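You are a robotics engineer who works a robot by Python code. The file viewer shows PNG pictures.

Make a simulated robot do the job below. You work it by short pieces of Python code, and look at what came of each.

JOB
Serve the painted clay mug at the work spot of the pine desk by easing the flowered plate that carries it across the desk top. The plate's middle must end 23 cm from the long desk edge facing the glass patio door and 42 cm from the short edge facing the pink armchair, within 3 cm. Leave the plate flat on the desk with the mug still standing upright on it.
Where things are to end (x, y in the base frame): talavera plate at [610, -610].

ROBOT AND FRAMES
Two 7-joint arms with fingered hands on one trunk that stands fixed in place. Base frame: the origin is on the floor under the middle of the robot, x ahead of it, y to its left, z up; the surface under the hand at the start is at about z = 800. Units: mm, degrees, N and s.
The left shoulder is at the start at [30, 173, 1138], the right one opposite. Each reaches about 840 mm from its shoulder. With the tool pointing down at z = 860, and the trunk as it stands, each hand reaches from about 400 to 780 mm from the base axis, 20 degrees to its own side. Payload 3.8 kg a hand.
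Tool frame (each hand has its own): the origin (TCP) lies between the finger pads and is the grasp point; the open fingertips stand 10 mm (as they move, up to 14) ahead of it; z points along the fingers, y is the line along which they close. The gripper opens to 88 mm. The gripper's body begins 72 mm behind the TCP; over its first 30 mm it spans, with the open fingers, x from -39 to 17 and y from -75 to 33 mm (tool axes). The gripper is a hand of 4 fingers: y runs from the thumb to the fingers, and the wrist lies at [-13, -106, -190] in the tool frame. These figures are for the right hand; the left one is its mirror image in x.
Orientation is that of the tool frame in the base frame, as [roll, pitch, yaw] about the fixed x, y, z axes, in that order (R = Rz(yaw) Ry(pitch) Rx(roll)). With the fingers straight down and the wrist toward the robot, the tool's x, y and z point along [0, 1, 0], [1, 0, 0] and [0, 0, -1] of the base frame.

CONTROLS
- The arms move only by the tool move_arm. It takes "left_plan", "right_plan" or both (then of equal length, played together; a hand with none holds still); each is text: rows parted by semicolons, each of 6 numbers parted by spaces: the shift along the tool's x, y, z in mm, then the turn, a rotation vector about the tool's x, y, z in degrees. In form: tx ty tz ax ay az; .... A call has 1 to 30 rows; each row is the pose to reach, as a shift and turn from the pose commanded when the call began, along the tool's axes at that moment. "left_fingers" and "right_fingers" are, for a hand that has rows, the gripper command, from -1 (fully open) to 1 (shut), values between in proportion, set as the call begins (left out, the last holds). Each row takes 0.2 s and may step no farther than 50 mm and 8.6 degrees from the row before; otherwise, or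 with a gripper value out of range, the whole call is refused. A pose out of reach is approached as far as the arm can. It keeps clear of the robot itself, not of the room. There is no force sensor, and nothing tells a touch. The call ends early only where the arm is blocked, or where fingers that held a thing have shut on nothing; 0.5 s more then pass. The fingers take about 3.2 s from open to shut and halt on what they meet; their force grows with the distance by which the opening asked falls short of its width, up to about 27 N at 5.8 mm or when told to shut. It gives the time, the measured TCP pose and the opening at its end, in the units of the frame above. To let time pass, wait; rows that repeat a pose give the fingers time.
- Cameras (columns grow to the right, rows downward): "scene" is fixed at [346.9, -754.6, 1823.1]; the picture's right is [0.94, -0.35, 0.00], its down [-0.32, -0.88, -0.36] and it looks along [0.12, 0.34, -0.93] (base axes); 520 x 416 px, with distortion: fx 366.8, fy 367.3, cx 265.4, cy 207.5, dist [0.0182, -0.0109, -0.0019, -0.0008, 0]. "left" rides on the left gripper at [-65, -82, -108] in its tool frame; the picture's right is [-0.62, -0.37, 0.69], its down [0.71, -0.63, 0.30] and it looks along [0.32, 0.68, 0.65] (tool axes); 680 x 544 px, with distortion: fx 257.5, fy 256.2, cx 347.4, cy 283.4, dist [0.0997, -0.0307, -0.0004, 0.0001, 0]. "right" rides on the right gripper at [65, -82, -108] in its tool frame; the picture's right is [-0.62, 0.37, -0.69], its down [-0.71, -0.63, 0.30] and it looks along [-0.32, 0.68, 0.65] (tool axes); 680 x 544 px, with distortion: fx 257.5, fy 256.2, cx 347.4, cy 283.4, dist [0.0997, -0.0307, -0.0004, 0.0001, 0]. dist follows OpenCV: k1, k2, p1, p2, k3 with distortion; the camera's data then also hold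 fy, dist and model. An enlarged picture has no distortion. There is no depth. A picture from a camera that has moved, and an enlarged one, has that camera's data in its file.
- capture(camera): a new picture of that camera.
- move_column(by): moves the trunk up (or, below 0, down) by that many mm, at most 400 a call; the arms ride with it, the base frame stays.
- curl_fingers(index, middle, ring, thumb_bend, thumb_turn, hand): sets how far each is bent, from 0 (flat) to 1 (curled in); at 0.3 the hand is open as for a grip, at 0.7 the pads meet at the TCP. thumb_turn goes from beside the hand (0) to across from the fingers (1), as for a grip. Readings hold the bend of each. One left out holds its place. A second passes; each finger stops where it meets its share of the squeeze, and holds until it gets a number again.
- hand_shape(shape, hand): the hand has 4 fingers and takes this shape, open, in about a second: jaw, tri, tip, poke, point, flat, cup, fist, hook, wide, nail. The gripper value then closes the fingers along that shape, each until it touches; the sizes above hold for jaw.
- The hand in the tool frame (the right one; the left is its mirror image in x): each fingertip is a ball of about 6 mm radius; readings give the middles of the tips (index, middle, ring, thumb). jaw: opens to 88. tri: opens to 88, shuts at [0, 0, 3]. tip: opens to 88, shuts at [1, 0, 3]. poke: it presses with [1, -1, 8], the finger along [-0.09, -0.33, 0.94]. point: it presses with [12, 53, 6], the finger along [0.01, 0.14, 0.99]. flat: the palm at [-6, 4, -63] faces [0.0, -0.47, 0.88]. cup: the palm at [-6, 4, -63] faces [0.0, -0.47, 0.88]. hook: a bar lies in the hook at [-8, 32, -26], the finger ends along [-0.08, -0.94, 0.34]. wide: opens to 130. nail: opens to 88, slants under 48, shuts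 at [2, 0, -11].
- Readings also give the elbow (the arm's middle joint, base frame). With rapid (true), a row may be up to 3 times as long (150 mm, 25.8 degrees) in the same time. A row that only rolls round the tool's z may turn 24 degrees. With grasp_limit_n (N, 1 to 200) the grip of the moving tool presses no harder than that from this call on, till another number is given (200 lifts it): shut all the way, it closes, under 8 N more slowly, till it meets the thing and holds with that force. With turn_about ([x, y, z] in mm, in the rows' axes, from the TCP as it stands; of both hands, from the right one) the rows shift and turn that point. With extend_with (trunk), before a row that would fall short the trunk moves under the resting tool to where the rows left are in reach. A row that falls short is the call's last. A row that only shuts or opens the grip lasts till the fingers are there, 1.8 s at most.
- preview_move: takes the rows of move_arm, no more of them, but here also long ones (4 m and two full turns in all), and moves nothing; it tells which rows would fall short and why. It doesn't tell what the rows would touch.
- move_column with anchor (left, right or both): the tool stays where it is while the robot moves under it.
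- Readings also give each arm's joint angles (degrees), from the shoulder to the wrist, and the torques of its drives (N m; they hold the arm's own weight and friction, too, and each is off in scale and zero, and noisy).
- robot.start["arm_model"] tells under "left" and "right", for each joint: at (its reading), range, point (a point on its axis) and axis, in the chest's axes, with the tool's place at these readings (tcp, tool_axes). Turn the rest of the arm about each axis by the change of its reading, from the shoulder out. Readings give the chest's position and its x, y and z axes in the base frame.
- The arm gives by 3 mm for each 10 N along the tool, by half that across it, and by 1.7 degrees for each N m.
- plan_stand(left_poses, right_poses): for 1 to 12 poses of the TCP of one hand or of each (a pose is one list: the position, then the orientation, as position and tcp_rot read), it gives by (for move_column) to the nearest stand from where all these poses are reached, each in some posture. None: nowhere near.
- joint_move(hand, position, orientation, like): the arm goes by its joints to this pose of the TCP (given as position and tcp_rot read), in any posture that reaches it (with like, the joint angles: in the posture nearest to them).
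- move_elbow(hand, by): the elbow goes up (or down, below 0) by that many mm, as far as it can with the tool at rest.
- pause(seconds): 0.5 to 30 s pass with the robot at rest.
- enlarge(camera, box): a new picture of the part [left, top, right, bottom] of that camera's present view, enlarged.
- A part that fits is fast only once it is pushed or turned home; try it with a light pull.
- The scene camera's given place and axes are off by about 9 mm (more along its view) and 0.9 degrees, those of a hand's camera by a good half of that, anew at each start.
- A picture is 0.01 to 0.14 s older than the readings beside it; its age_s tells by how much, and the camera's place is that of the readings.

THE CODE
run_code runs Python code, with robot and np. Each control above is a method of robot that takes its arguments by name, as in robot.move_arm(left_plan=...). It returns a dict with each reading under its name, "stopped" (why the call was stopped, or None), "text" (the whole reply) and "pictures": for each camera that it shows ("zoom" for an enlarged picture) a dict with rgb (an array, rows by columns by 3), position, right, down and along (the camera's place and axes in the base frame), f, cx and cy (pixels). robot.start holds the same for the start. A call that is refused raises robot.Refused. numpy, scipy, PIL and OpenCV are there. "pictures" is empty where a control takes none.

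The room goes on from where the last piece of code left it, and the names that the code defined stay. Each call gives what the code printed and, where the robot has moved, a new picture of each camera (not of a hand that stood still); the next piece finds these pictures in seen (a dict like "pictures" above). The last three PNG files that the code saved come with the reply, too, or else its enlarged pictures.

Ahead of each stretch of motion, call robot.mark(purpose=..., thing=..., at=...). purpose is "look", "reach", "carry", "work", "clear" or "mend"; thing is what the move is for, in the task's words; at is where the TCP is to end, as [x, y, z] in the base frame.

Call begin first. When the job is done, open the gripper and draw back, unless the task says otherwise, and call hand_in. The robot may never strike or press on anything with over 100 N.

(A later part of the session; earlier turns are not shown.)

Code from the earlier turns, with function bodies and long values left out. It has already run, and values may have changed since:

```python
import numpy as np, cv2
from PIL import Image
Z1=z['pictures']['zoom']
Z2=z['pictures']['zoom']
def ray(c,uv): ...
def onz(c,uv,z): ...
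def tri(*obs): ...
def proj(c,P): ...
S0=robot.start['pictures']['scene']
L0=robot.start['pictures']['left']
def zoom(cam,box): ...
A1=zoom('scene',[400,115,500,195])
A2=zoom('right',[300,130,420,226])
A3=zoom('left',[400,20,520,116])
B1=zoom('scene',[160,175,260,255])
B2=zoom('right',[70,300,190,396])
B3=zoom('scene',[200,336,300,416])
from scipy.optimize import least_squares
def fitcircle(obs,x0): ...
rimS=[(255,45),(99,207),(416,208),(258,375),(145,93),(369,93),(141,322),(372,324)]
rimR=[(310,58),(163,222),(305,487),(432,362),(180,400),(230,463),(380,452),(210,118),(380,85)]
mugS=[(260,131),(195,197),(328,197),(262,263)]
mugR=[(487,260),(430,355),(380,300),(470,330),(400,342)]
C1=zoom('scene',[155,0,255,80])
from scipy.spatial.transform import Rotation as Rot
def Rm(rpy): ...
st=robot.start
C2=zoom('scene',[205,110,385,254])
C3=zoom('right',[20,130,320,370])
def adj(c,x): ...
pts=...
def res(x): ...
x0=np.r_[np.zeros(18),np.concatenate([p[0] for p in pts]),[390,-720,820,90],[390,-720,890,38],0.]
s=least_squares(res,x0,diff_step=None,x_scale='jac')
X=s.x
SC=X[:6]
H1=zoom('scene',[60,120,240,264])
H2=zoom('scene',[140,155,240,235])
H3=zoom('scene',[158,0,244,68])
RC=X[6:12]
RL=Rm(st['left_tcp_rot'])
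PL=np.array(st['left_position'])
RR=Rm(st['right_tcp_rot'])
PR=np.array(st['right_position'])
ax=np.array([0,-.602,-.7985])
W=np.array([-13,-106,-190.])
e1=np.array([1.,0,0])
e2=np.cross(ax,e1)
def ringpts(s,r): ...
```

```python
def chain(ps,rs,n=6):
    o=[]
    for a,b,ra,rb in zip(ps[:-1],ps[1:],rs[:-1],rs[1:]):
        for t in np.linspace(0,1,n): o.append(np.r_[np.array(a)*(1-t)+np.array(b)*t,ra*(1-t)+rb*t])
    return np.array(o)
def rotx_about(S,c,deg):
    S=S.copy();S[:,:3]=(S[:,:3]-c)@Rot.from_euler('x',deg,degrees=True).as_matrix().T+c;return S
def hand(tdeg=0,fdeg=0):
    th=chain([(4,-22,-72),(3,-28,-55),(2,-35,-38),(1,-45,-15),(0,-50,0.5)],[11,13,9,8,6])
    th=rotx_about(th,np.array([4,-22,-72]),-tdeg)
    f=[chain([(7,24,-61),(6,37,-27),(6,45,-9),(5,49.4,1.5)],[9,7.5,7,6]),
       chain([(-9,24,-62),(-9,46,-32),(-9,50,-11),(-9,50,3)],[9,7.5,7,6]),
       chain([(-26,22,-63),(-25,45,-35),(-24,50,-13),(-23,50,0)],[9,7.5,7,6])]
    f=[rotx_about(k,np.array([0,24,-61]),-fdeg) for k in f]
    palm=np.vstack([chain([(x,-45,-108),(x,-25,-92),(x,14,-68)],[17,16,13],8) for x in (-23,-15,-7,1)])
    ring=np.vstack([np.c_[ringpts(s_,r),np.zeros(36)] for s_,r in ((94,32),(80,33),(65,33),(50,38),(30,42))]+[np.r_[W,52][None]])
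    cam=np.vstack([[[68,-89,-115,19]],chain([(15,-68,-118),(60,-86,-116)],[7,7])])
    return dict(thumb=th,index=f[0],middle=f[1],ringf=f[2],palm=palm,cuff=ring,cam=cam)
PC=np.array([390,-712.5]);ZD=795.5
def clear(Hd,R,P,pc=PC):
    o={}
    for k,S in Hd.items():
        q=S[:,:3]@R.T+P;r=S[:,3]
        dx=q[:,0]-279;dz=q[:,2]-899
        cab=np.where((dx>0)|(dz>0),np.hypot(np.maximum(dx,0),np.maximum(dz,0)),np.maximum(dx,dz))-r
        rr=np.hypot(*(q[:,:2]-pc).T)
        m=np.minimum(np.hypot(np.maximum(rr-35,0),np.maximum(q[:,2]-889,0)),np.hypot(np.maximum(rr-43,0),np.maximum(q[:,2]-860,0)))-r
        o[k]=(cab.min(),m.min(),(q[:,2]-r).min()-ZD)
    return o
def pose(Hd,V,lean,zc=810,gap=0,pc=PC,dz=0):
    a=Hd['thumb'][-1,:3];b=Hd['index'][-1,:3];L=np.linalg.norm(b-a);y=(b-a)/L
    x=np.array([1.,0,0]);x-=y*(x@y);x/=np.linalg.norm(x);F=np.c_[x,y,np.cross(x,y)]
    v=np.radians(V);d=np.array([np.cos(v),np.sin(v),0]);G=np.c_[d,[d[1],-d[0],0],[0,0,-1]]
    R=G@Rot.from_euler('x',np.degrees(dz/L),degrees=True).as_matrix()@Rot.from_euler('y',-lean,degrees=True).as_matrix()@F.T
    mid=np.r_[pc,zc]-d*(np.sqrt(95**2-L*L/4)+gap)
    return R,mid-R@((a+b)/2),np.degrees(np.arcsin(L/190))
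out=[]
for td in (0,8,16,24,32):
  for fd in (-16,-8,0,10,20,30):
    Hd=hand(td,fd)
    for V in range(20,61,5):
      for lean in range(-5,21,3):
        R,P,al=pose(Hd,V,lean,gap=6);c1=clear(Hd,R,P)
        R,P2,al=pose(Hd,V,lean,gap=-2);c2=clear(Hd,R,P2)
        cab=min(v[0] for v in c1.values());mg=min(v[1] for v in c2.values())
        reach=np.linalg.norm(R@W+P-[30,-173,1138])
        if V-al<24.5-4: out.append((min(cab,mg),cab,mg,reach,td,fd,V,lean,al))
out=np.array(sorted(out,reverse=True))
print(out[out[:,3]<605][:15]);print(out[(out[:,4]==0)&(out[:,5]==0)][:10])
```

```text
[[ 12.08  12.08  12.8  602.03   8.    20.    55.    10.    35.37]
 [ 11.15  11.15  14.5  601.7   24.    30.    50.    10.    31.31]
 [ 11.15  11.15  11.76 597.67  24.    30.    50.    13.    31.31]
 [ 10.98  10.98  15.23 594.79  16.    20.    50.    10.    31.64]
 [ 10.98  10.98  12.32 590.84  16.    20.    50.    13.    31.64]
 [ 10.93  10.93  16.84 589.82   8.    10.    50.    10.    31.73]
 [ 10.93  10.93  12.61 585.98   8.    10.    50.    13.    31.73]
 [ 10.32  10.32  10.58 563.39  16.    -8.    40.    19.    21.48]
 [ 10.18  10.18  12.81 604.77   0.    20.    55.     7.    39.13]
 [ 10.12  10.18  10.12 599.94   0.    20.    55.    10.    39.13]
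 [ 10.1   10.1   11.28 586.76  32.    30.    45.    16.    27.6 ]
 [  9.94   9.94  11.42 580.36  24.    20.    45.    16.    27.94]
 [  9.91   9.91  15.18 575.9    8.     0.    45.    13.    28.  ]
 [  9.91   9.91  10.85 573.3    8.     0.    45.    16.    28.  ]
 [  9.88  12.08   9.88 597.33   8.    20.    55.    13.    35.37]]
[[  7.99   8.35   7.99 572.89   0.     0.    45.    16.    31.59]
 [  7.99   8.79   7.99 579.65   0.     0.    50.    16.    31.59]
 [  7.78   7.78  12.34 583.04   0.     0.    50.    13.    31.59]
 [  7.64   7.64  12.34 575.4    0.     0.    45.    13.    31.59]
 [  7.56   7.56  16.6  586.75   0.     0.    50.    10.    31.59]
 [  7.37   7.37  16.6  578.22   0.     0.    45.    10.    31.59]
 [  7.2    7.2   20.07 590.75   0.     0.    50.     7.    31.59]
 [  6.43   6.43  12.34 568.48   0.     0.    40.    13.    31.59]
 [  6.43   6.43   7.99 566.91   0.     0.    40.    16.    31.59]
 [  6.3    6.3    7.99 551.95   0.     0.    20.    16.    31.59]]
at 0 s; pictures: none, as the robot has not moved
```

```python
out=[]
for td in (0,8,16,24,32):
  for fd in (-24,-16,-8,0,10,20,30):
    Hd=hand(td,fd)
    for V in range(35,76,5):
      for lean in range(4,26,3):
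        R,P,al=pose(Hd,V,lean,gap=6);c1=clear(Hd,R,P)
        R,P2,al=pose(Hd,V,lean,gap=-2);c2=clear(Hd,R,P2)
        cab=min(v[0] for v in c1.values());mg=min(v[1] for v in c2.values())
        reach=np.linalg.norm(R@W+P-[30,-173,1138])
        out.append((min(cab,mg),cab,mg,reach,td,fd,V,lean,al,V-al))
out=np.array(sorted(out,reverse=True))
for lim in (25,32,40):
    o=out[(out[:,3]<603)&(out[:,-1]<lim)][:6];print(o)
    Hd=hand(*o[0,4:6]);R,P,al=pose(Hd,*o[0,6:8],gap=6);print({k:np.round(v,1).tolist() for k,v in clear(Hd,R,P).items()})
def rpy(R): return Rot.from_matrix(R).as_euler('xyz',degrees=True)
def rows(P0,R0_,poses):
    return '; '.join(' '.join('%.2f'%v for v in np.r_[R0_.T@(P-P0),Rot.from_matrix(R0_.T@R).as_rotvec(degrees=True)]) for P,R in poses)
Hd=hand(12,10)
Ra,Pa,al=pose(Hd,55,13,gap=6);Rb,Pb,_=pose(Hd,25,-5,pc=np.array([613,-611]))
print(Pa,rpy(Ra),Pb,rpy(Rb),np.linalg.norm(Ra@W+Pa-[30,-173,1138]),np.linalg.norm(Rb@W+Pb-[30,-173,1138]))
print(robot.preview_move(right_plan=rows(PR,RR,[(Pa+[15,20,130],Ra),(Pa,Ra),(Pb,Rb)]))['text'])
```

```text
[[ 13.11  13.11  16.84 598.59   8.    10.    55.    10.    31.73  23.27]
 [ 12.82  12.82  15.71 586.01  16.    10.    50.    13.    28.08  21.92]
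 [ 12.61  13.41  12.61 593.88   8.    10.    55.    13.    31.73  23.27]
 [ 12.32  14.35  12.32 598.34  16.    20.    55.    13.    31.64  23.36]
 [ 12.16  12.16  14.39 590.25  24.    20.    50.    13.    27.94  22.06]
 [ 12.08  12.08  12.8  602.03   8.    20.    55.    10.    35.37  19.63]]
{'thumb': [14.3, 25.6, 8.5], 'index': [75.5, 24.3, 8.5], 'middle': [65.8, 39.7, 9.5], 'ringf': [53.9, 55.9, 14.9], 'palm': [14.4, 24.7, 68.2], 'cuff': [13.1, 48.6, 115.9], 'cam': [27.0, 40.4, 103.6]}
[[ 15.71  16.15  15.71 602.58  16.    10.    60.    13.    28.08  31.92]
 [ 15.71  15.71  15.71 594.04  16.    10.    55.    13.    28.08  26.92]
 [ 14.39  15.77  14.39 597.93  24.    20.    55.    13.    27.94  27.06]
 [ 14.17  15.98  14.17 587.9   24.    10.    55.    16.    24.47  30.53]
 [ 13.53  13.53  17.34 592.49  24.    10.    55.    13.    24.47  30.53]
 [ 13.44  13.44  18.86 598.87  16.    10.    55.    10.    28.08  26.92]]
{'thumb': [21.4, 25.8, 8.5], 'index': [78.8, 23.2, 8.5], 'middle': [70.3, 38.8, 10.2], 'ringf': [59.6, 55.2, 16.3], 'palm': [19.5, 23.5, 68.7], 'cuff': [16.2, 48.0, 118.2], 'cam': [23.3, 41.2, 102.4]}
[[ 17.16  17.16  17.34 601.24  24.    10.    60.    13.    24.47  35.53]
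 [ 15.71  16.15  15.71 602.58  16.    10.    60.    13.    28.08  31.92]
 [ 15.71  15.71  15.71 594.04  16.    10.    55.    13.    28.08  26.92]
 [ 14.75  14.75  15.38 592.    32.    10.    60.    16.    20.93  39.07]
 [ 14.39  15.77  14.39 597.93  24.    20.    55.    13.    27.94  27.06]
 [ 14.17  16.57  14.17 595.8   24.    10.    60.    16.    24.47  35.53]]
{'thumb': [24.7, 28.5, 8.5], 'index': [73.9, 24.9, 8.5], 'middle': [65.3, 40.7, 10.2], 'ringf': [54.5, 57.2, 16.3], 'palm': [17.2, 26.5, 69.3], 'cuff': [17.2, 51.2, 120.0], 'cam': [21.6, 44.4, 104.4]}
[ 328.02 -778.7   811.97] [-175.48   12.98   51.89] [ 531.17 -635.03  811.43] [-174.52   -4.99   21.96] 594.1313382307271 603.8011187349589
right hand would fall short: row 3 (row 3: joint 7 at its end (1 is at the shoulder); short by 29.0 mm and 4.0 degrees; another posture of the arm reaches the last pose; with extend_with the robot looks for a place from which the rows are in reach)
right fingertips at the last pose, as now bent (base frame): [[554.0, -678.0, 806.0], [542.0, -684.0, 804.0], [529.0, -689.0, 806.0], [512.0, -588.0, 816.0]]
at 0 s; pictures: scene
```

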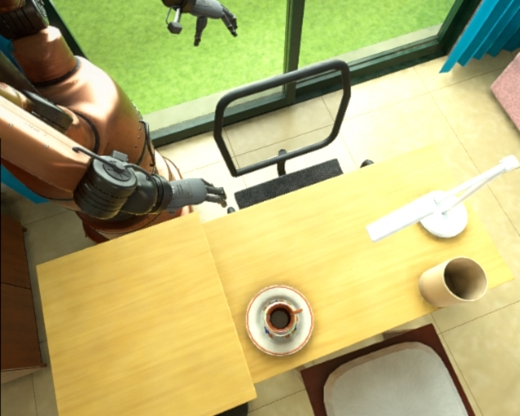

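```python
D1=zoom('scene',[355,135,520,267]);D2=zoom('right',[345,145,515,281])
```

```text
at 0 s; pictures: 019_zoom.png, 020_zoom.png
```

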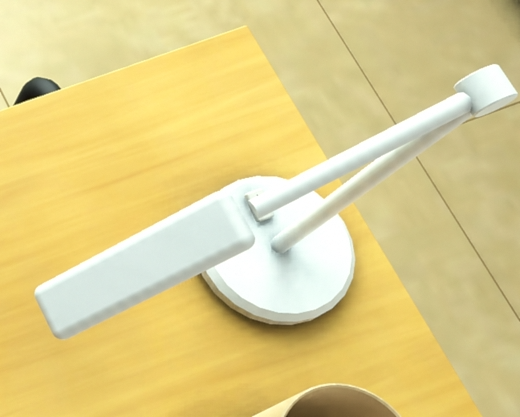

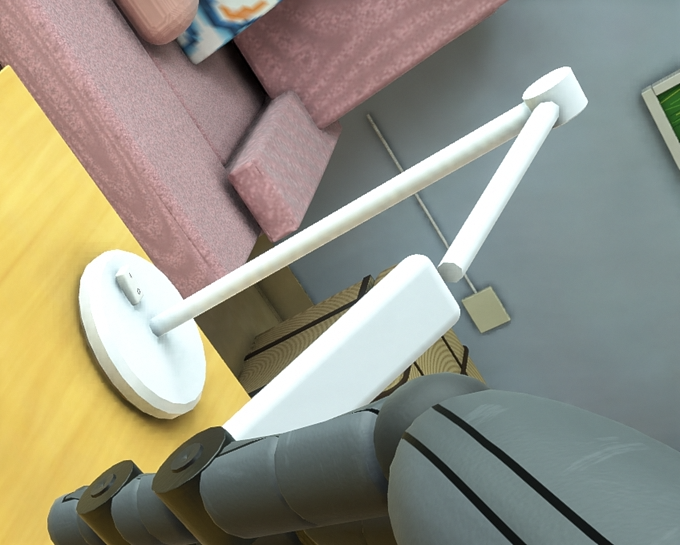

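```python
d1=adj(D1,SC);d2=adj(D2,RC)
for nm,a,b in [('joint',(486,90),(556,96)),('neck',(256,207),(452,271)),('foot',(281,244),(158,326)),('headc1',(224,192),(418,255)),('headc2',(254,241),(461,315))]:
    print(nm,tri((d1,a),(d2,b)))
for z in (1000,1040,1080,1120): 
    a=onz(d1,(35,290),z);b=onz(d1,(58,338),z);print(a,b,proj(d2,[a,b]).ravel())
AM=st['arm_model']['right']
def fk(q,chest=np.array([0.7,0.5,1137.1])):
    R=np.eye(3);t=np.zeros(3);J=[]
    for a,p,u,qi in zip(AM['at'],AM['point'],AM['axis'],q):
        p=np.array(p);J.append(R@p+t+chest)
        Ri=Rot.from_rotvec(np.array(u)/np.linalg.norm(u)*np.radians(qi-a)).as_matrix()
        t=R@(p-Ri@p)+t;R=R@Ri
    return R@np.array(AM['tcp'])+t+chest,R@np.array(AM['tool_axes']).T,np.array(J)
def ik(P,R,q0,chest=np.array([0.7,0.5,1137.1])):
    def f(q):
        p,r,_=fk(q,chest);return np.r_[p-P,Rot.from_matrix(r@R.T).as_rotvec(degrees=True)*4,(q-q0)*.03]
    return least_squares(f,q0).x
from scipy.spatial.transform import Slerp
def interp(a,b,n):
    sl=Slerp([0,1],Rot.from_matrix([a[1],b[1]]))
    return [(a[0]+(b[0]-a[0])*t,sl(t).as_matrix()) for t in np.linspace(0,1,n+1)[1:]]
for Vb,lb in ((25,-5),(40,0),(40,-8),(45,5)):
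    Rb,Pb,_=pose(Hd,Vb,lb,pc=np.array([613,-611]))
    q=np.array(st['right_joint angles']);K=[(PR,RR),(Pa+[15,20,130],Ra),(Pa,Ra),(Pb,Rb)]
    for a,b in zip(K[:-1],K[1:]):
        for P,R in interp(a,b,8): q=ik(P,R,q)
        print(q.round(0),fk(q)[2][3].round(0),fk(q)[2][5].round(0))
    print(Vb,lb,np.linalg.norm(Rb@W+Pb-[30,-173,1138]),robot.preview_move(right_plan=rows(PR,RR,K[1:]))['text'].split('\n')[0])
```

```text
joint (array([ 935.1, -600.2, 1127.7]), [0.5, 0.5])
neck (array([ 784.8, -610.9, 1071.1]), [0.6, 0.6])
foot (array([ 936.6, -601.5,  823.2]), [0.1, 0.1])
headc1 (array([ 774.7, -591. , 1063.3]), [0.2, 0.2])
headc2 (array([ 773.8, -631.6, 1066.6]), [0.7, 0.7])
[ 643.15 -598.04 1000.  ] [ 642.98 -636.73 1000.  ] [273.62 449.81 315.7  508.06]
[ 628.29 -605.78 1040.  ] [ 628.13 -642.58 1040.  ] [351.79 448.34 392.73 507.68]
[ 613.43 -613.52 1080.  ] [ 613.28 -648.43 1080.  ] [441.87 446.66 481.42 507.25]
[ 598.58 -621.25 1120.  ] [ 598.43 -654.27 1120.  ] [546.83 444.69 584.63 506.74]
[  48.   45.  -27.   62. -153.  -25.  133.] [ 187. -427. 1264.] [ 291. -677. 1137.]
[  58.   62.  -19.   49. -150.  -19.  128.] [ 180. -460. 1162.] [ 276. -697. 1007.]
[  27.   76.  -53.   42. -142.  -29.  196.] [ 301. -351. 1133.] [ 471. -565. 1009.]
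25 -5 603.8011187349589 right hand would fall short: row 3 (row 3: joint 7 at its end (1 is at the shoulder); short by 29.0 mm and 4.0 degrees; another posture of the arm reaches the last pose; with extend_with the robot looks for a place from which the rows are in reach)
[  48.   45.  -27.   62. -153.  -25.  133.] [ 187. -427. 1264.] [ 291. -677. 1137.]
[  58.   62.  -19.   49. -150.  -19.  128.] [ 180. -460. 1162.] [ 276. -697. 1007.]
[  40.   83.  -47.   14. -152.  -41.  189.] [ 263. -390. 1072.] [ 476. -591. 1010.]
40 0 626.0640098470902 right hand would fall short: row 3 (row 3: joint 7 at its end (1 is at the shoulder); short by 13.0 mm and 1.0 degrees; another posture of the arm reaches the last pose; with extend_with the robot looks for a place from which the rows are in reach)
[  48.   45.  -27.   62. -153.  -25.  133.] [ 187. -427. 1264.] [ 291. -677. 1137.]
[  58.   62.  -19.   49. -150.  -19.  128.] [ 180. -460. 1162.] [ 276. -697. 1007.]
[  42.   81.  -37.   17. -148.  -38.  181.] [ 256. -399. 1079.] [ 456. -610. 1007.]
40 -8 624.1507396133557 every row is in reach
[  48.   45.  -27.   62. -153.  -25.  133.] [ 187. -427. 1264.] [ 291. -677. 1137.]
[  58.   62.  -19.   49. -150.  -19.  128.] [ 180. -460. 1162.] [ 276. -697. 1007.]
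[  39.   84.  -47.   13. -155.  -40.  185.] [ 265. -387. 1071.] [ 481. -585. 1010.]
45 5 633.8585321743922 right hand would fall short: row 3 (row 3: joint 7 at its end (1 is at the shoulder); short by 31.0 mm and 2.0 degrees; the last pose is in reach with the trunk moved by -50.0 mm; with extend_with the robot looks for a place from which the rows are in reach)
at 0 s; pictures: scene
```

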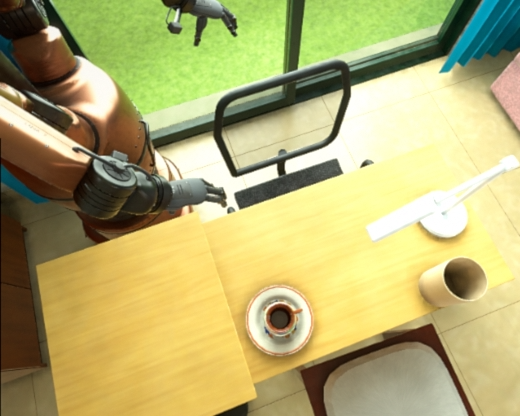

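```python
Hd=hand(13,10)
Ra,Pa,al=pose(Hd,53,12,zc=811,gap=6);Rb,Pb,_=pose(Hd,32,-8,pc=np.array([613,-611]))
Pre=Pa+[12,14,135]
q0=np.array(st['right_joint angles']);q1=ik(Pre,Ra,np.array([48,45,-27,62,27,25,-47.]))
print(q1,al)
for t in np.linspace(0,1,11):
    p,r,J=fk(q0+(q1-q0)*t);c=clear(Hd,r,p);print(p.round(0),rpy(r).round(0),J[3].round(0),round(min(v[0] for v in c.values())),round(min(v[1] for v in c.values())))
q=q1
for P,R in interp((Pre,Ra),(Pa,Ra),3)+interp((Pa,Ra),(Pb,Rb),6):
    q=ik(P,R,q);print(q.round(0),round(np.linalg.norm(R@W+P-[30,-173,1138])))
```

```text
[ 47.72  44.7  -28.04  60.93  27.42  26.77 -44.46] 29.441182534347224
[ 299. -455. 1126.] [180.   0.  90.] [  12. -268. 1447.] 216 309
[ 340. -511. 1138.] [170.   4.  84.] [  32. -291. 1439.] 224 294
[ 363. -577. 1145.] [163.   9.  76.] [  52. -313. 1429.] 231 262
[ 366. -642. 1143.] [159.  14.  66.] [  71. -333. 1416.] 230 239
[ 355. -699. 1132.] [158.  18.  56.] [  90. -352. 1401.] 216 223
[ 336. -742. 1111.] [160.  21.  48.] [ 109. -370. 1383.] 193 206
[ 316. -770. 1082.] [164.  23.  43.] [ 126. -385. 1363.] 165 188
[ 302. -783. 1049.] [170.  23.  41.] [ 143. -399. 1341.] 134 167
[ 300. -783. 1013.] [177.  21.  41.] [ 159. -410. 1317.] 102 141
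[ 312. -775.  978.] [-178.   18.   45.] [ 173. -420. 1292.] 70 108
[ 337. -762.  948.] [-175.   12.   50.] [ 186. -427. 1265.] 51 69
[ 51.  49. -25.  59.  29.  23. -47.] 574
[ 55.  55. -22.  56.  30.  21. -49.] 582
[ 58.  61. -20.  50.  31.  19. -50.] 592
[ 53.  62. -24.  51.  32.  19. -42.] 591
[ 48.  63. -27.  51.  34.  20. -34.] 591
[ 43.  65. -31.  50.  35.  21. -25.] 593
[ 39.  68. -35.  47.  36.  23. -16.] 597
[ 36.  71. -39.  43.  36.  25.  -6.] 603
[ 33.  74. -42.  38.  37.  29.   4.] 610
at 0 s; pictures: none, as the robot has not moved
```

```python
robot.mark(purpose='reach',thing='flowered plate',at=[float(v) for v in Pa.round(0)])
r=robot.curl_fingers(index=0.2,middle=0.16,ring=0.16,thumb_bend=0.45,hand='right')
print(r['text'])
r=robot.joint_move(hand='right',position=[float(v) for v in Pre],orientation=[float(v) for v in rpy(Ra)],like=[float(v) for v in q1])
print(r['text'])
print([Hd[k][-1] for k in ('index','middle','ringf','thumb')])
```

```text
time: 1.0
left_position: [468.1, -30.2, 1088.9]
left_tcp_rot: [180.0, 0.0, 90.0]
left_grip_width: 87.6
left_shape: jaw
left_bend: [0.3, 0.3, 0.3, 0.3, 0.97]
left_fingertips: [[-5.4, 48.6, 1.6], [7.8, 50.3, 3.5], [22.6, 50.1, -0.5], [-0.6, -50.2, 0.7]]
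left_joint angles: [-84.1, 52.3, -70.9, 111.3, 36.7, 23.0, -2.9]
left_joint torques: [-2.97, -5.63, -4.56, -5.82, -0.03, -0.29, -0.06]
left_elbow: [90.0, -8.4, 1401.8]
right_position: [299.1, -456.0, 1125.0]
right_tcp_rot: [-180.0, 0.0, 90.0]
right_grip_width: 78.0
right_shape: fingers
right_bend: [0.22, 0.16, 0.16, 0.37, 0.99]
right_fingertips: [[5.6, 58.0, -2.6], [-8.7, 69.5, -2.8], [-25.1, 66.4, -6.9], [2.7, -35.2, 2.2]]
right_joint angles: [47.7, -10.6, -4.5, 118.0, -151.4, -38.3, 103.6]
right_joint torques: [-0.85, -6.68, 1.43, -4.82, 0.32, 0.04, -0.05]
right_elbow: [15.6, -268.8, 1444.4]
trunk travel left (down, up): [-145.0, 445.0]
chest position: [0.7, 0.5, 1137.1]
chest axes: [[1.0, 0.0, -0.0002], [0.0, 1.0, 0.0002], [0.0002, -0.0002, 1.0]]
time: 5.3
left_position: [468.3, -30.3, 1088.6]
left_tcp_rot: [180.0, 0.0, 90.0]
left_grip_width: 87.6
left_shape: jaw
left_bend: [0.3, 0.3, 0.3, 0.3, 0.97]
left_fingertips: [[-5.4, 48.6, 1.6], [7.8, 50.3, 3.5], [22.6, 50.1, -0.5], [-0.6, -50.2, 0.7]]
left_joint angles: [-84.1, 52.3, -70.9, 111.3, 36.8, 23.0, -2.9]
left_joint torques: [-2.97, -5.6, -4.68, -6.04, -0.02, -0.33, -0.05]
left_elbow: [89.2, -5.3, 1401.4]
right_position: [337.4, -763.4, 947.1]
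right_tcp_rot: [-175.1, 11.9, 49.8]
right_grip_width: 81.3
right_shape: fingers
right_bend: [0.2, 0.16, 0.16, 0.34, 1.0]
right_fingertips: [[6.6, 61.3, -2.6], [-8.7, 69.5, -2.8], [-25.1, 66.4, -6.9], [2.7, -35.2, 2.2]]
right_joint angles: [47.9, 44.7, -27.6, 60.8, 26.5, 26.9, -43.7]
right_joint torques: [-2.42, -16.54, -0.98, -4.74, 0.02, -0.56, -0.01]
right_elbow: [184.8, -426.1, 1262.5]
trunk travel left (down, up): [-145.0, 445.0]
chest position: [0.7, 0.5, 1137.0]
chest axes: [[1.0, 0.0, -0.0001], [0.0, 1.0, 0.0002], [0.0001, -0.0002, 1.0]]
[array([ 5.  , 59.87, -3.86,  6.  ]), array([-9.  , 60.72, -2.49,  6.  ]), array([-23.  ,  60.2 ,  -5.44,   6.  ]), array([  0.  , -32.97,   4.94,   6.  ])]
at 5 s; pictures: scene, right
```

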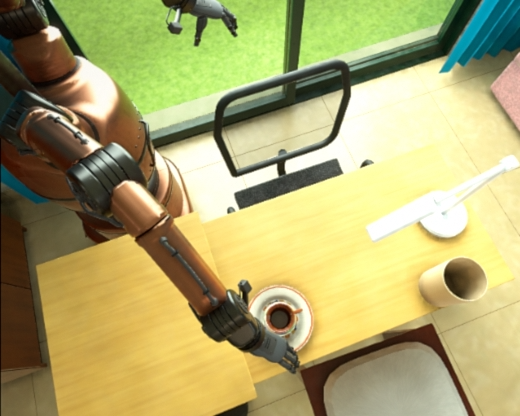

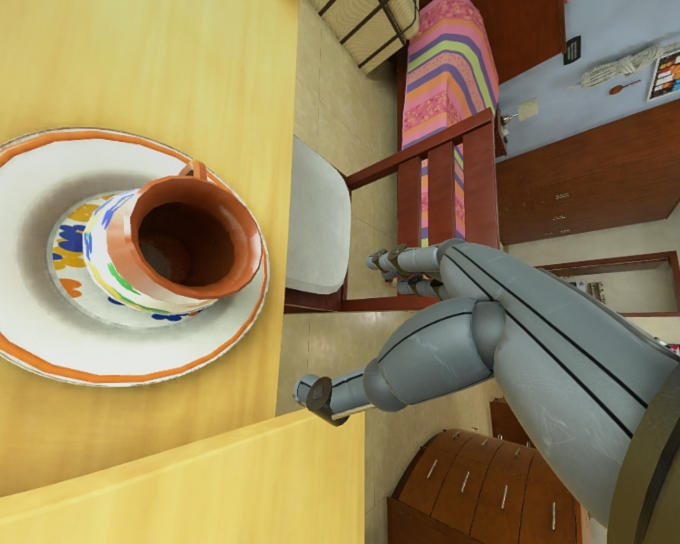

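```python
r1=r;R1=seen['right'];S1=seen['scene']
E1=zoom('right',[0,110,380,414]);E2=zoom('right',[180,340,400,516]);E3=zoom('scene',[200,280,330,384])
print({a:b for a,b in R1.items() if a!='rgb'})
```

```text
{'position': array([ 336.9, -649. , 1046.4]), 'right': array([ 0.02, -0.64,  0.77]), 'down': array([-0.98, -0.15, -0.1 ]), 'along': array([ 0.18, -0.76, -0.63]), 'f': 257.5, 'cx': 347.4, 'cy': 283.4, 'fy': 256.2, 'dist': array([ 0.1 , -0.03, -0.  ,  0.  ,  0.  ]), 'model': 'radial', 'age_s': 0.033}
at 5 s; pictures: 029_zoom.png, 030_zoom.png, 031_zoom.png
```

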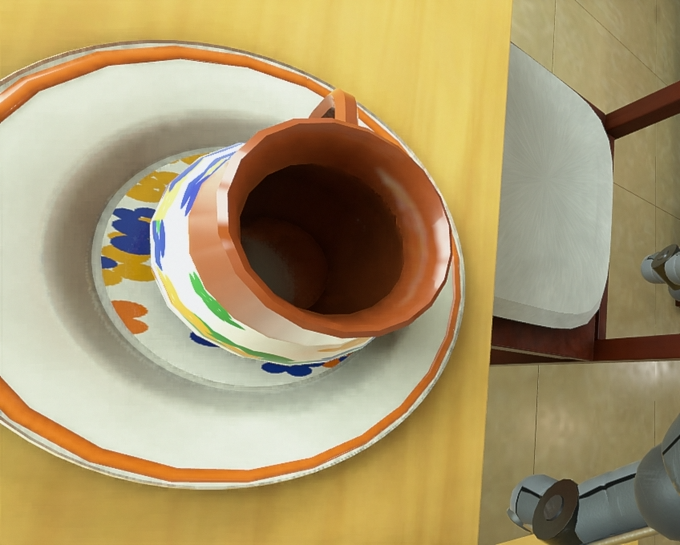

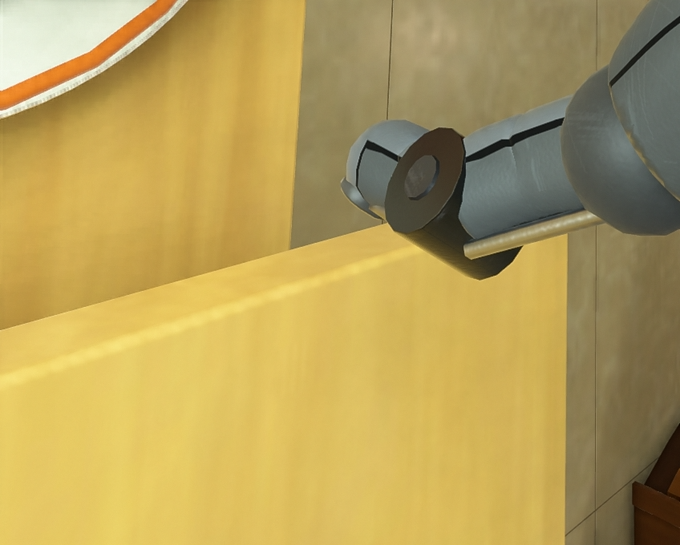

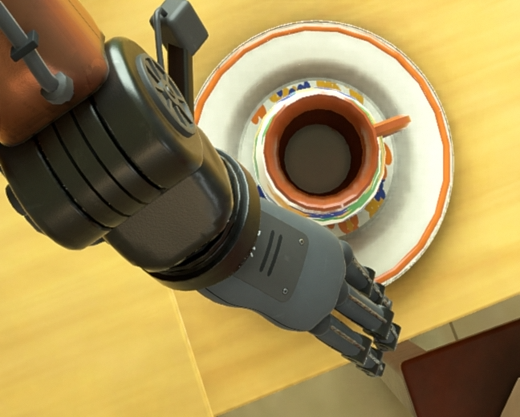

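```python
RR1=Rm(r1['right_tcp_rot']);PR1=np.array(r1['right_position'])
def rc_for(Rt,x): M=Rt@RR.T; return np.r_[M@x[:3],M@x[3:6]]
rimE=[(0,79),(70,50),(150,40),(230,47),(300,70),(380,121),(452,220),(466,287),(448,360),(400,427),(330,468),(210,490),(110,477),(50,455),(0,423)]
mugE=[(305,118),(395,146),(440,197),(452,255),(432,308),(380,336),(310,330),(250,291),(228,235),(232,180),(258,135)]
def res2(x):
    r=list(res(x[:51]));cams=[x[0:6],x[6:12],x[12:18],rc_for(RR1,x[6:12])]
    for C,uvs in ((x[42:46],rimE),(x[46:50],mugE)):
        for uv in uvs:
            p=onz(adj(E1,cams[3]),uv,C[2]);r.append((np.hypot(*(p[:2]-C[:2]))-C[3])/1.0)
    for ci,c,uv in [(3,E1,(512,0)),(3,E1,(479,540)),(3,E2,(290,247)),(0,B3,(279,252)),(0,B3,(520,155)),(1,Z2,(400,544)),(1,Z2,(459,350))]:
        p=onz(adj(c,cams[ci]),uv,x[26]);r.append((p[1]-x[51]-x[50]*(p[0]-400))/1.0)
    for ci,c,uv in [(3,E2,(0,377)),(3,E2,(410,248)),(0,Z1,(0,87)),(0,Z1,(104,417)),(1,Z2,(0,326)),(1,Z2,(305,544)),(1,B2,(680,512))]:
        p=onz(adj(c,cams[ci]),uv,x[29]);r.append((p[0]-x[27]+x[50]*(p[1]-x[28]))/1.0)
    for ci,c,uv in [(3,E2,(567,240)),(3,E2,(565,540)),(0,B3,(290,324)),(0,B3,(65,416))]:
        p=onz(adj(c,cams[ci]),uv,x[29]);r.append((p[1]-x[52]-x[50]*(p[0]-280))/1.0)
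    return np.array(r)
s=least_squares(res2,np.r_[X,-836,-856],x_scale='jac');X2=s.x
sd=np.sqrt(np.diag(np.linalg.inv(s.jac.T@s.jac)))
print(X2[:18].reshape(3,6));print('corner',X2[24:27],sd[24:27]);print('cab',X2[27:30],sd[27:30]);print('rim',X2[42:46],sd[42:46]);print('mug',X2[46:50]);print(X2[50:]);print(s.fun[-44:].round(1), s.cost)
T=np.array(r1['right_fingertips'])@RR1.T+PR1
print(T,proj(adj(E2,rc_for(RR1,X2[6:12])),T[3]),proj(adj(E1,rc_for(RR1,X2[6:12])),T[0]),proj(adj(E3,X2[:6]),T))
```

```text
[[ -9.06   2.18 -12.6   -0.39   0.4    0.02]
 [  1.04   3.99  -2.59   0.24   0.16  -0.31]
 [ -0.78   2.07   5.23   0.15   0.12   0.44]]
corner [1033.85 -379.25  797.2 ] [3.73 2.77 3.07]
cab [ 279.9  -378.16  896.93] [1.21 1.63 2.82]
rim [ 389.43 -706.1   816.91   88.19] [1.46 1.4  2.98 0.42]
mug [ 389.08 -706.4   889.32   34.15]
[  -0.   -828.38 -848.3 ]
[ 0.1  0.2 -0.1  0.3  0.  -0.6 -0.4  0.6 -0.5  0.8  0.  -0.4 -0.1  0.1 -0.2  1.   0.   0.  -0.1  0.6  0.2  0.2  0.8 -0.9 -1.1  0.7  0.3 -0.1  0.7
  0.  -0.1 -0.2 -0.7 -0.1 -0.3  0.4 -0.6 -0.1  0.3  0.5  0.2  0.2 -0.2 -0.2] 16.296076771292718
[[ 388.04 -798.45  943.15]
 [ 384.56 -815.25  945.81]
 [ 372.69 -825.05  953.45]
 [ 312.28 -738.5   947.34]] [[412.03 159.26]] [[660.18 268.33]] [[383.12 308.56]
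 [389.14 342.5 ]
 [376.53 370.39]
 [215.7  250.33]]
at 5 s; pictures: none, as the robot has not moved
```

```python
def res3(x):
    r=list(res2(x));c3=rc_for(RR1,x[6:12])
    for P,c,uv,sg in [(T[3],adj(E2,c3),(393,168),1.0),(T[0],adj(E1,c3),(655,269),1.0),(T[2],adj(E3,x[:6]),(374,367),2.0)]:
        o,d=ray(c,uv);r+=list(np.cross(d,P-o)/sg)
    return np.array(r)
s=least_squares(res3,X2,x_scale='jac');X3=s.x
print(X3[:18].reshape(3,6));print('corner',X3[24:27],'cab',X3[27:30],'rim',X3[42:46],'mug',X3[46:50],X3[50:],s.fun[-9:],s.cost)
def handfit(tips):
    H=hand(11,11)
    for k,t in zip(('index','middle','ringf','thumb'),tips):
        S=H[k];S[:,:3]+=np.outer(np.linspace(0,1,len(S)),np.array(t)-S[-1,:3])
    return H
Hd=handfit(r1['right_fingertips'])
PC=X3[42:44].copy();ZD=X3[26]
for V in (50,53,56):
  for gap in (7,0):
    R,P,al=pose(Hd,V,12,zc=X3[44]-4.5,gap=gap,pc=PC);print(V,gap,P,al,{k:np.round(v,0).tolist() for k,v in clear(Hd,R,P,PC).items()})
```

```text
[[ -8.62   2.05 -10.76  -0.46   0.39   0.04]
 [  2.41   3.17  -0.74   0.21   0.23  -0.35]
 [ -0.83   1.26   6.18   0.09   0.1    0.42]]
corner [1033.96 -380.81  798.64] cab [ 280.73 -379.24  898.81] rim [ 389.99 -707.43  818.54   88.23] mug [ 389.71 -707.71  891.04   34.14] [  -0.   -829.92 -849.59] [-0.61 -0.4   0.55  0.18  0.21 -0.22 -0.34  0.02 -0.02] 17.5243909738818
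50 7 [ 320.27 -769.96  815.34] 30.593033442483865 {'thumb': [11.0, 29.0, 9.0], 'index': [65.0, 26.0, 9.0], 'middle': [54.0, 42.0, 12.0], 'ringf': [42.0, 58.0, 20.0], 'palm': [10.0, 27.0, 69.0], 'cuff': [14.0, 53.0, 115.0], 'cam': [25.0, 46.0, 100.0]}
50 0 [ 324.77 -764.59  815.34] 30.593033442483865 {'thumb': [15.0, 23.0, 9.0], 'index': [69.0, 20.0, 9.0], 'middle': [59.0, 35.0, 12.0], 'ringf': [46.0, 52.0, 20.0], 'palm': [13.0, 20.0, 69.0], 'cuff': [15.0, 50.0, 115.0], 'cam': [30.0, 46.0, 100.0]}
53 7 [ 323.64 -773.52  815.34] 30.593033442483865 {'thumb': [13.0, 29.0, 9.0], 'index': [68.0, 26.0, 9.0], 'middle': [58.0, 42.0, 12.0], 'ringf': [46.0, 58.0, 20.0], 'palm': [12.0, 27.0, 69.0], 'cuff': [15.0, 53.0, 115.0], 'cam': [23.0, 46.0, 100.0]}
53 0 [ 327.85 -767.93  815.34] 30.593033442483865 {'thumb': [17.0, 23.0, 9.0], 'index': [73.0, 20.0, 9.0], 'middle': [63.0, 35.0, 12.0], 'ringf': [51.0, 52.0, 20.0], 'palm': [15.0, 20.0, 69.0], 'cuff': [15.0, 50.0, 115.0], 'cam': [26.0, 46.0, 100.0]}
56 7 [ 327.19 -776.9   815.34] 30.593033442483865 {'thumb': [15.0, 29.0, 9.0], 'index': [72.0, 26.0, 9.0], 'middle': [63.0, 42.0, 12.0], 'ringf': [51.0, 58.0, 20.0], 'palm': [14.0, 27.0, 69.0], 'cuff': [15.0, 53.0, 115.0], 'cam': [20.0, 46.0, 100.0]}
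56 0 [ 331.1  -771.1   815.34] 30.593033442483865 {'thumb': [19.0, 23.0, 9.0], 'index': [76.0, 20.0, 9.0], 'middle': [67.0, 35.0, 12.0], 'ringf': [55.0, 52.0, 20.0], 'palm': [17.0, 20.0, 69.0], 'cuff': [15.0, 50.0, 115.0], 'cam': [23.0, 46.0, 100.0]}
at 5 s; pictures: none, as the robot has not moved
```

```python
def ease(t): return t*t*(3-2*t)
def smooth(a,b,n):
    sl=Slerp([0,1],Rot.from_matrix([a[1],b[1]]))
    return [(a[0]+(b[0]-a[0])*ease(t),sl(ease(t)).as_matrix()) for t in np.linspace(0,1,n+1)[1:]]
Ra2,Pa2,al=pose(Hd,53,13,zc=814,gap=7,pc=PC)
path=smooth((PR1,RR1),(Pa2,Ra2),9)
for P,R in path:
    c=clear(Hd,R,P,PC);print(P.round(0),round(min(v[0] for v in c.values())),round(min(v[1] for v in c.values())))
robot.mark(purpose='reach',thing='flowered plate',at=[float(v) for v in Pa2.round(0)])
r2=robot.move_arm(right_plan=rows(PR1,RR1,path))
def show(r): print(r['stopped'],{k:v for k,v in r.items() if k.startswith('right') or k in('time','chest position')})
show(r2);print(Pa2,rpy(Ra2))
F1=zoom('right',[180,190,460,440])
```

```text
[ 337. -764.  943.] 49 67
[ 336. -765.  930.] 39 60
[ 334. -766.  913.] 27 52
[ 332. -768.  892.] 21 46
[ 329. -769.  870.] 19 38
[ 327. -771.  850.] 17 31
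[ 325. -772.  832.] 15 28
[ 324. -773.  820.] 13 26
[ 324. -773.  815.] 13 25
None {'time': 7.4, 'right_position': [325.2, -774.1, 816.0], 'right_tcp_rot': [-177.8, 12.9, 50.6], 'right_grip_width': 81.3, 'right_shape': 'fingers', 'right_bend': [0.2, 0.16, 0.16, 0.34, 1.0], 'right_fingertips': [[6.6, 61.3, -2.6], [-8.7, 69.5, -2.8], [-25.1, 66.4, -6.9], [2.7, -35.2, 2.2]], 'right_joint angles': [60.0, 58.2, -12.6, 56.1, 29.2, 12.8, -55.0], 'right_joint torques': [-2.28, -17.58, -0.09, -4.76, 0.05, -0.53, -0.09], 'right_elbow': [170.2, -463.6, 1178.9], "right joints allow a turn about the tool's z of": [80.0, -30.0], 'chest position': [0.7, 0.4, 1137.0]}
[ 323.65 -773.5   815.36] [-177.69   12.99   50.63]
at 7 s; pictures: scene, right, 033_zoom.png
```

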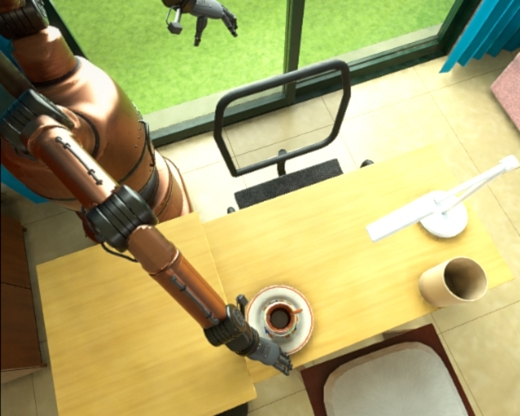

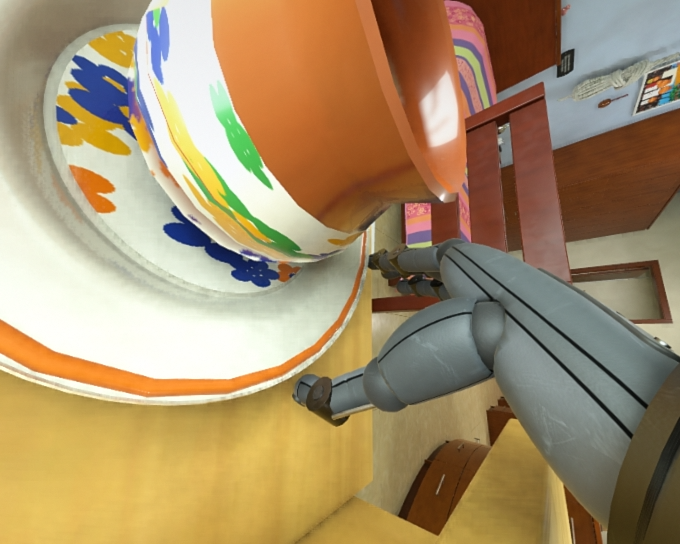

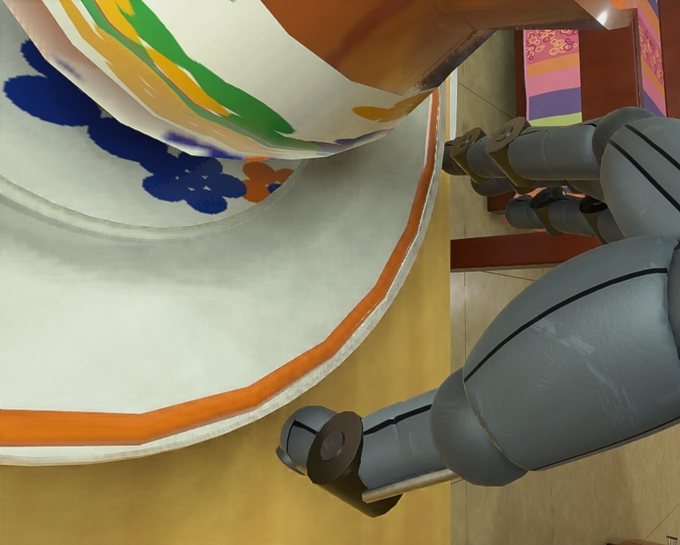

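```python
R2=seen['right'];RR2=Rm(r2['right_tcp_rot']);PR2=np.array(r2['right_position'])
rimF=[(F1,(0,464)),(F1,(100,462)),(F1,(200,443)),(F1,(290,401)),(F1,(360,343)),(F1,(408,275)),(F1,(436,200)),(F1,(446,120)),(R2,(0,369)),(R2,(80,396))]
def res4(x):
    r=list(res3(x));c4=rc_for(RR2,x[6:12]);C=x[42:46]
    for c,uv in rimF:
        p=onz(adj(c,c4),uv,C[2]);r.append((np.hypot(*(p[:2]-C[:2]))-C[3])/1.0)
    for c,uv in [(F1,(450,230)),(F1,(451,530)),(R2,(372,480))]:
        p=onz(adj(c,c4),uv,x[26]);r.append((p[1]-x[51])/1.5)
    return np.array(r)
s=least_squares(res4,X3,x_scale='jac');X4=s.x
print(X4[:18].reshape(3,6));print('corner',X4[24:27],'cab',X4[27:30],'rim',X4[42:46],'mug',X4[46:50],X4[50:],s.fun[-13:],s.cost)
T=np.array(r2['right_fingertips'])@RR2.T+PR2;print(T,np.hypot(*(T[:,:2]-X4[42:44]).T))
PC=X4[42:44].copy();ZD=X4[26];GOAL=np.array([612,-610.5])
zc=X4[44]-5
def pushpose(u,gap=-0.8):
    pc=PC+(GOAL-PC)*u+np.array([-0.4,0.917])*28*u*(1-u)**2
    R,P,_=pose(Hd,53-20*(1-(1-u)**1.5),13-19*u,zc=zc-2*u,gap=gap,pc=pc);return P,R,pc
for u in np.linspace(0,1,7):
    P,R,pc=pushpose(u);c=clear(Hd,R,P,pc);print(pc,P,[round(min(v[i] for v in c.values()),1) for i in range(3)],round(np.linalg.norm(R@W+P-[30,-173,1138])))
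print(robot.preview_move(right_plan=rows(PR2,RR2,[pushpose(u)[:2] for u in np.linspace(0,1,12)]))['text'])
```

```text
[[-10.53   3.43 -12.27  -0.47   0.3   -0.02]
 [  1.5    3.56  -0.37   0.1    0.08  -0.34]
 [ -0.95   0.37   7.53   0.09   0.04   0.37]]
corner [1031.65 -381.12  802.15] cab [ 280.54 -379.48  900.46] rim [ 389.28 -706.6   822.22   87.44] mug [ 388.92 -706.58  893.7    33.82] [  -0.   -828.14 -848.03] [-0.29 -0.26 -0.04 -0.14  0.04  0.62  1.15  0.97 -0.55 -0.23 -0.74 -0.32  0.66] 24.3218888931991
[[ 376.73 -808.03  814.77]
 [ 373.58 -824.78  818.07]
 [ 361.76 -834.54  825.84]
 [ 299.51 -749.83  814.57]] [102.2  119.22 130.86  99.64]
[ 389.28 -706.6 ] [ 327.63 -766.44  818.58] [np.float64(16.9), np.float64(18.6), np.float64(9.1)] 576
[ 425.1  -687.61] [ 358.63 -742.15  818.03] [np.float64(33.2), np.float64(22.3), np.float64(8.7)] 572
[ 461.86 -670.76] [ 391.42 -720.17  817.47] [np.float64(59.3), np.float64(25.0), np.float64(8.4)] 572
[ 499.24 -655.34] [ 425.64 -699.98  816.92] [np.float64(87.5), np.float64(27.8), np.float64(8.1)] 576
[ 536.93 -640.63] [ 460.91 -681.08  816.36] [np.float64(110.6), np.float64(30.5), np.float64(7.6)] 583
[ 574.62 -625.92] [ 496.9  -663.05  815.79] [np.float64(132.9), np.float64(33.3), np.float64(6.4)] 592
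[ 612.  -610.5] [ 533.41 -645.77  815.23] [np.float64(156.0), np.float64(35.9), np.float64(5.2)] 604
every row is in reach
right fingertips at the last pose, as now bent (base frame): [[569.0, -693.0, 815.0], [559.0, -708.0, 812.0], [544.0, -714.0, 816.0], [516.0, -612.0, 814.0]]
at 7 s; pictures: scene
```

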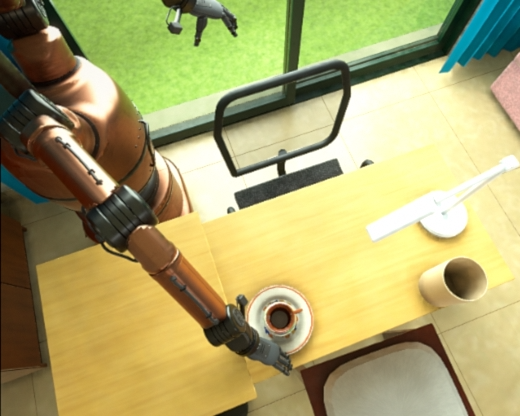

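```python
def pushpose(u,gap=-1.7):
    if u<0: gap=gap-u*243;u=0
    pc=PC+(GOAL-PC)*u+np.array([-0.4,0.917])*35*u*(1-u)**2
    R,P,_=pose(Hd,53-20*(1-(1-u)**1.5),13-16*u,zc=815-0.8*u,gap=gap,pc=pc);return P,R,pc
u0=-0.034;u1=0.25
path=[pushpose(u0+(u1-u0)*ease(t))[:2] for t in np.linspace(0,1,13)[1:]]
robot.mark(purpose='work',thing='flowered plate with the clay mug',at=[float(v) for v in pushpose(1)[0].round(0)])
r3=robot.move_arm(right_plan=rows(PR2,RR2,path))
show(r3);print(pushpose(u1)[0],pushpose(u1)[2])
G1=zoom('right',[180,190,460,440]);G2=zoom('scene',[235,260,345,348])
```

```text
None {'time': 10.3, 'right_position': [373.8, -727.2, 816.4], 'right_tcp_rot': [-177.6, 9.3, 43.8], 'right_grip_width': 84.6, 'right_shape': 'fingers', 'right_bend': [0.22, 0.16, 0.16, 0.33, 1.0], 'right_fingertips': [[6.6, 59.0, -2.0], [-8.7, 69.5, -2.8], [-25.1, 66.4, -6.9], [-3.0, -39.0, 1.7]], 'right_joint angles': [47.8, 57.7, -23.2, 62.9, 33.3, 9.8, -41.4], 'right_joint torques': [-3.91, -15.75, -0.82, -4.45, 0.06, -0.2, -0.03], 'right_elbow': [214.1, -436.0, 1195.6], "right joints allow a turn about the tool's z of": [70.0, -40.0], 'chest position': [0.7, 0.4, 1137.0]}
[ 375.07 -729.35  815.89] [ 442.99 -678.06]
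at 10 s; pictures: scene, right, 038_zoom.png, 039_zoom.png
```

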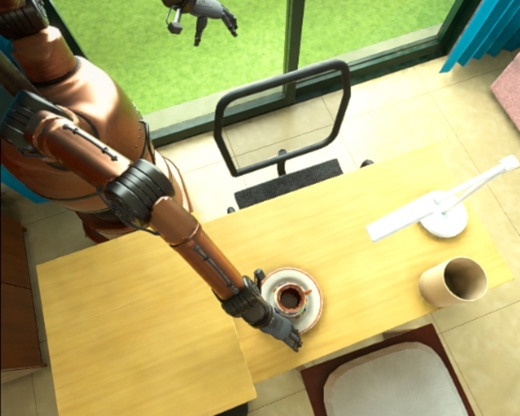

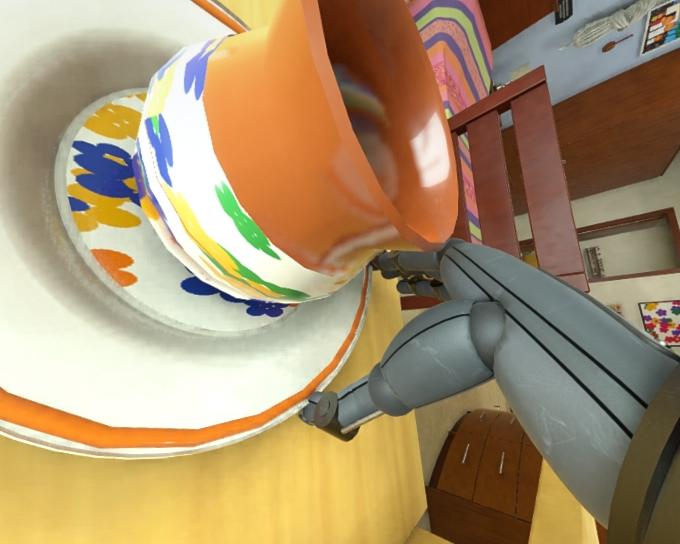

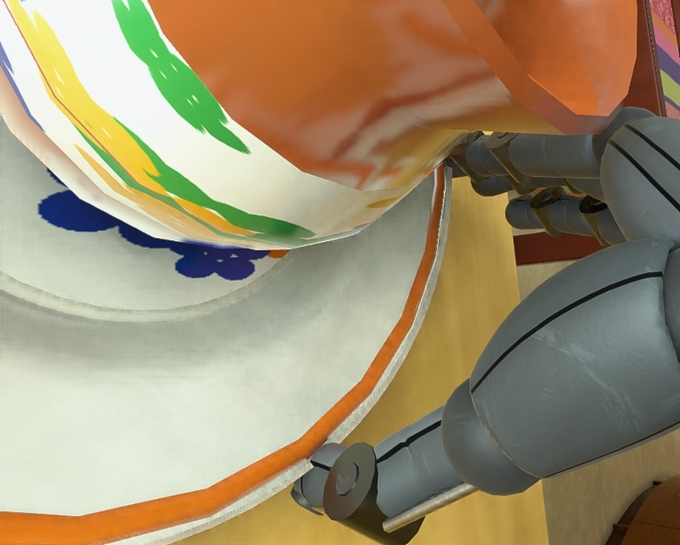

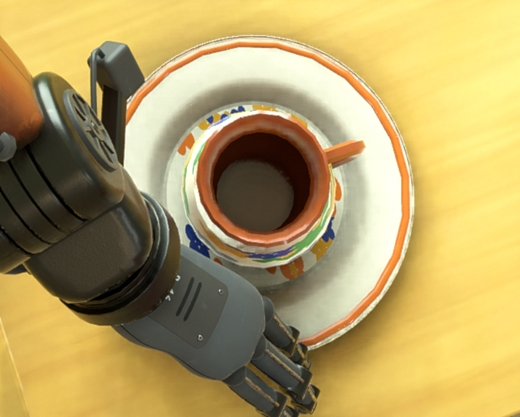

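```python
SC=X4[:6]
def circ(c,uvs,z):
    p=np.array([onz(c,uv,z)[:2] for uv in uvs])
    s=least_squares(lambda x:np.hypot(*(p-x[:2]).T)-x[2],np.r_[p.mean(0),60]);return s.x,np.abs(s.fun).max()
a,e=circ(adj(G2,SC),[(252,35),(145,78),(350,66),(400,128),(415,198),(392,280),(345,332),(310,349)],X4[44]);print(a,e)
print(circ(adj(G2,SC),[(262,112),(197,178),(331,180),(263,246)],X4[48]))
RR3=Rm(r3['right_tcp_rot']);PR3=np.array(r3['right_position'])
print(circ(adj(seen['right'],rc_for(RR3,X4[6:12])),[(0,435),(130,459),(230,445),(330,383),(360,325),(250,28),(222,0)],X4[44]))
T=np.array(r3['right_fingertips'])@RR3.T+PR3;print(T,np.hypot(*(T[:,:2]-a[:2]).T),np.degrees(np.arctan2(*(a[:2]-T[:,:2]).T[::-1])))
print(clear(handfit(r3['right_fingertips']),RR3,PR3,a[:2]))
```

```text
[ 431.33 -670.87   87.63] 0.8396957041672266
(array([ 430.07, -672.3 ,   34.25]), np.float64(0.38154225192180036))
(array([ 430.86, -669.49,   86.31]), np.float64(1.2156187225942006))
[[ 419.3  -765.35  814.87]
 [ 415.73 -783.36  817.69]
 [ 402.52 -791.98  824.52]
 [ 344.64 -701.08  816.82]] [ 95.25 113.57 124.49  91.81] [82.75 82.11 76.62 19.21]
{'thumb': (np.float64(59.63637850358822), np.float64(18.660547816446947), np.float64(8.67158462232328)), 'index': (np.float64(116.14232495466189), np.float64(21.19908634539978), np.float64(6.718478852379349)), 'middle': (np.float64(104.7577815398019), np.float64(35.84130009431839), np.float64(9.545894479541403)), 'ringf': (np.float64(91.25735958955664), np.float64(51.35742565253547), np.float64(16.366864665975413)), 'palm': (np.float64(52.76184335031466), np.float64(17.723086886390995), np.float64(67.55844055649004)), 'cuff': (np.float64(44.97780768604926), np.float64(47.5369211686473), np.float64(113.06652909386469)), 'cam': (np.float64(76.27945810955246), np.float64(39.90267086169627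), np.float64(101.32901663839448))}
at 10 s; pictures: none, as the robot has not moved
```

```python
Hd2=handfit(r3['right_fingertips']);PC2=np.array([431.1,-670.5]);GOAL=np.array([611.5,-610.5])
def push2(u):
    pc=PC2+(GOAL-PC2)*u+np.array([-0.316,0.949])*20*u*(1-u)**2
    R,P,_=pose(Hd2,51-18*(1-(1-u)**2),9-11*u,zc=815.6-0.8*u,gap=-1.7,pc=pc,dz=-2*(1-u));return P,R,pc
print(push2(0)[0],rpy(push2(0)[1]),PR3,r3['right_tcp_rot'])
for u in np.linspace(0,1,6):
    P,R,pc=push2(u);c=clear(Hd2,R,P,pc);print(pc,P,rpy(R),[round(float(min(v[i] for v in c.values())),1) for i in range(3)],round(np.linalg.norm(R@W+P-[30,-173,1138])))
n=24;v=np.minimum(1,np.minimum(np.arange(1,n+1),np.arange(n,0,-1))/5.);us=np.cumsum(v)/v.sum()
plan2=rows(PR3,RR3,[push2(u)[:2] for u in us])
pv=robot.preview_move(right_plan=plan2)['text'];print(pv)
ok='every row is in reach' in pv and np.linalg.norm(push2(0)[0]-PR3)<4 and np.degrees(Rot.from_matrix(RR3.T@push2(0)[1]).magnitude())<3
if ok:
    robot.mark(purpose='work',thing='flowered plate with the clay mug',at=[float(v) for v in push2(1)[0].round(0)])
    r4=robot.move_arm(right_plan=plan2);show(r4)
    G3=zoom('scene',[280,215,390,303])
```

```text
[ 372.69 -726.53  815.75] [-179.89    8.84   45.16] [ 373.8 -727.2  816.4] [-177.6, 9.3, 43.8]
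[ 431.1 -670.5] [ 372.69 -726.53  815.75] [-179.89    8.84   45.16] [38.3, 19.0, 6.5] 560
[ 466.37 -656.07] [ 402.01 -705.16  815.6 ] [-179.44    6.68   38.78] [66.5, 21.9, 6.5] 560
[ 502.35 -643.77] [ 433.91 -687.02  815.45] [-178.98    4.51   33.82] [95.2, 24.2, 6.5] 567
[ 538.73 -632.68] [ 467.71 -671.55  815.3 ] [-178.54    2.34   30.27] [120.4, 26.1, 6.6] 578
[ 575.22 -621.89] [ 502.77 -658.07  815.15] [-178.09    0.18   28.13] [146.8, 28.0, 6.6] 593
[ 611.5 -610.5] [ 538.6  -645.77  815.  ] [-177.64   -1.99   27.41] [173.4, 29.8, 6.5] 609
every row is in reach
right fingertips at the last pose, as now bent (base frame): [[572.0, -697.0, 815.0], [562.0, -712.0, 814.0], [546.0, -717.0, 818.0], [517.0, -614.0, 815.0]]
None {'time': 15.7, 'right_position': [537.8, -647.5, 815.5], 'right_tcp_rot': [-177.7, -2.0, 27.6], 'right_grip_width': 86.4, 'right_shape': 'fingers', 'right_bend': [0.2, 0.16, 0.16, 0.33, 1.0], 'right_fingertips': [[6.5, 60.1, -2.7], [-8.7, 69.5, -2.8], [-25.1, 66.4, -6.9], [-6.8, -39.1, 0.4]], 'right_joint angles': [27.7, 78.8, -58.0, 37.6, 41.7, 29.1, 10.5], 'right_joint torques': [-5.69, -17.42, -2.82, -3.97, 0.21, -0.68, -0.02], 'right_elbow': [299.0, -354.3, 1122.7], "right joints allow a turn about the tool's z of": [10.0, -40.0], 'chest position': [0.7, 0.4, 1137.0]}
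at 16 s; pictures: scene, right, 043_zoom.png
```

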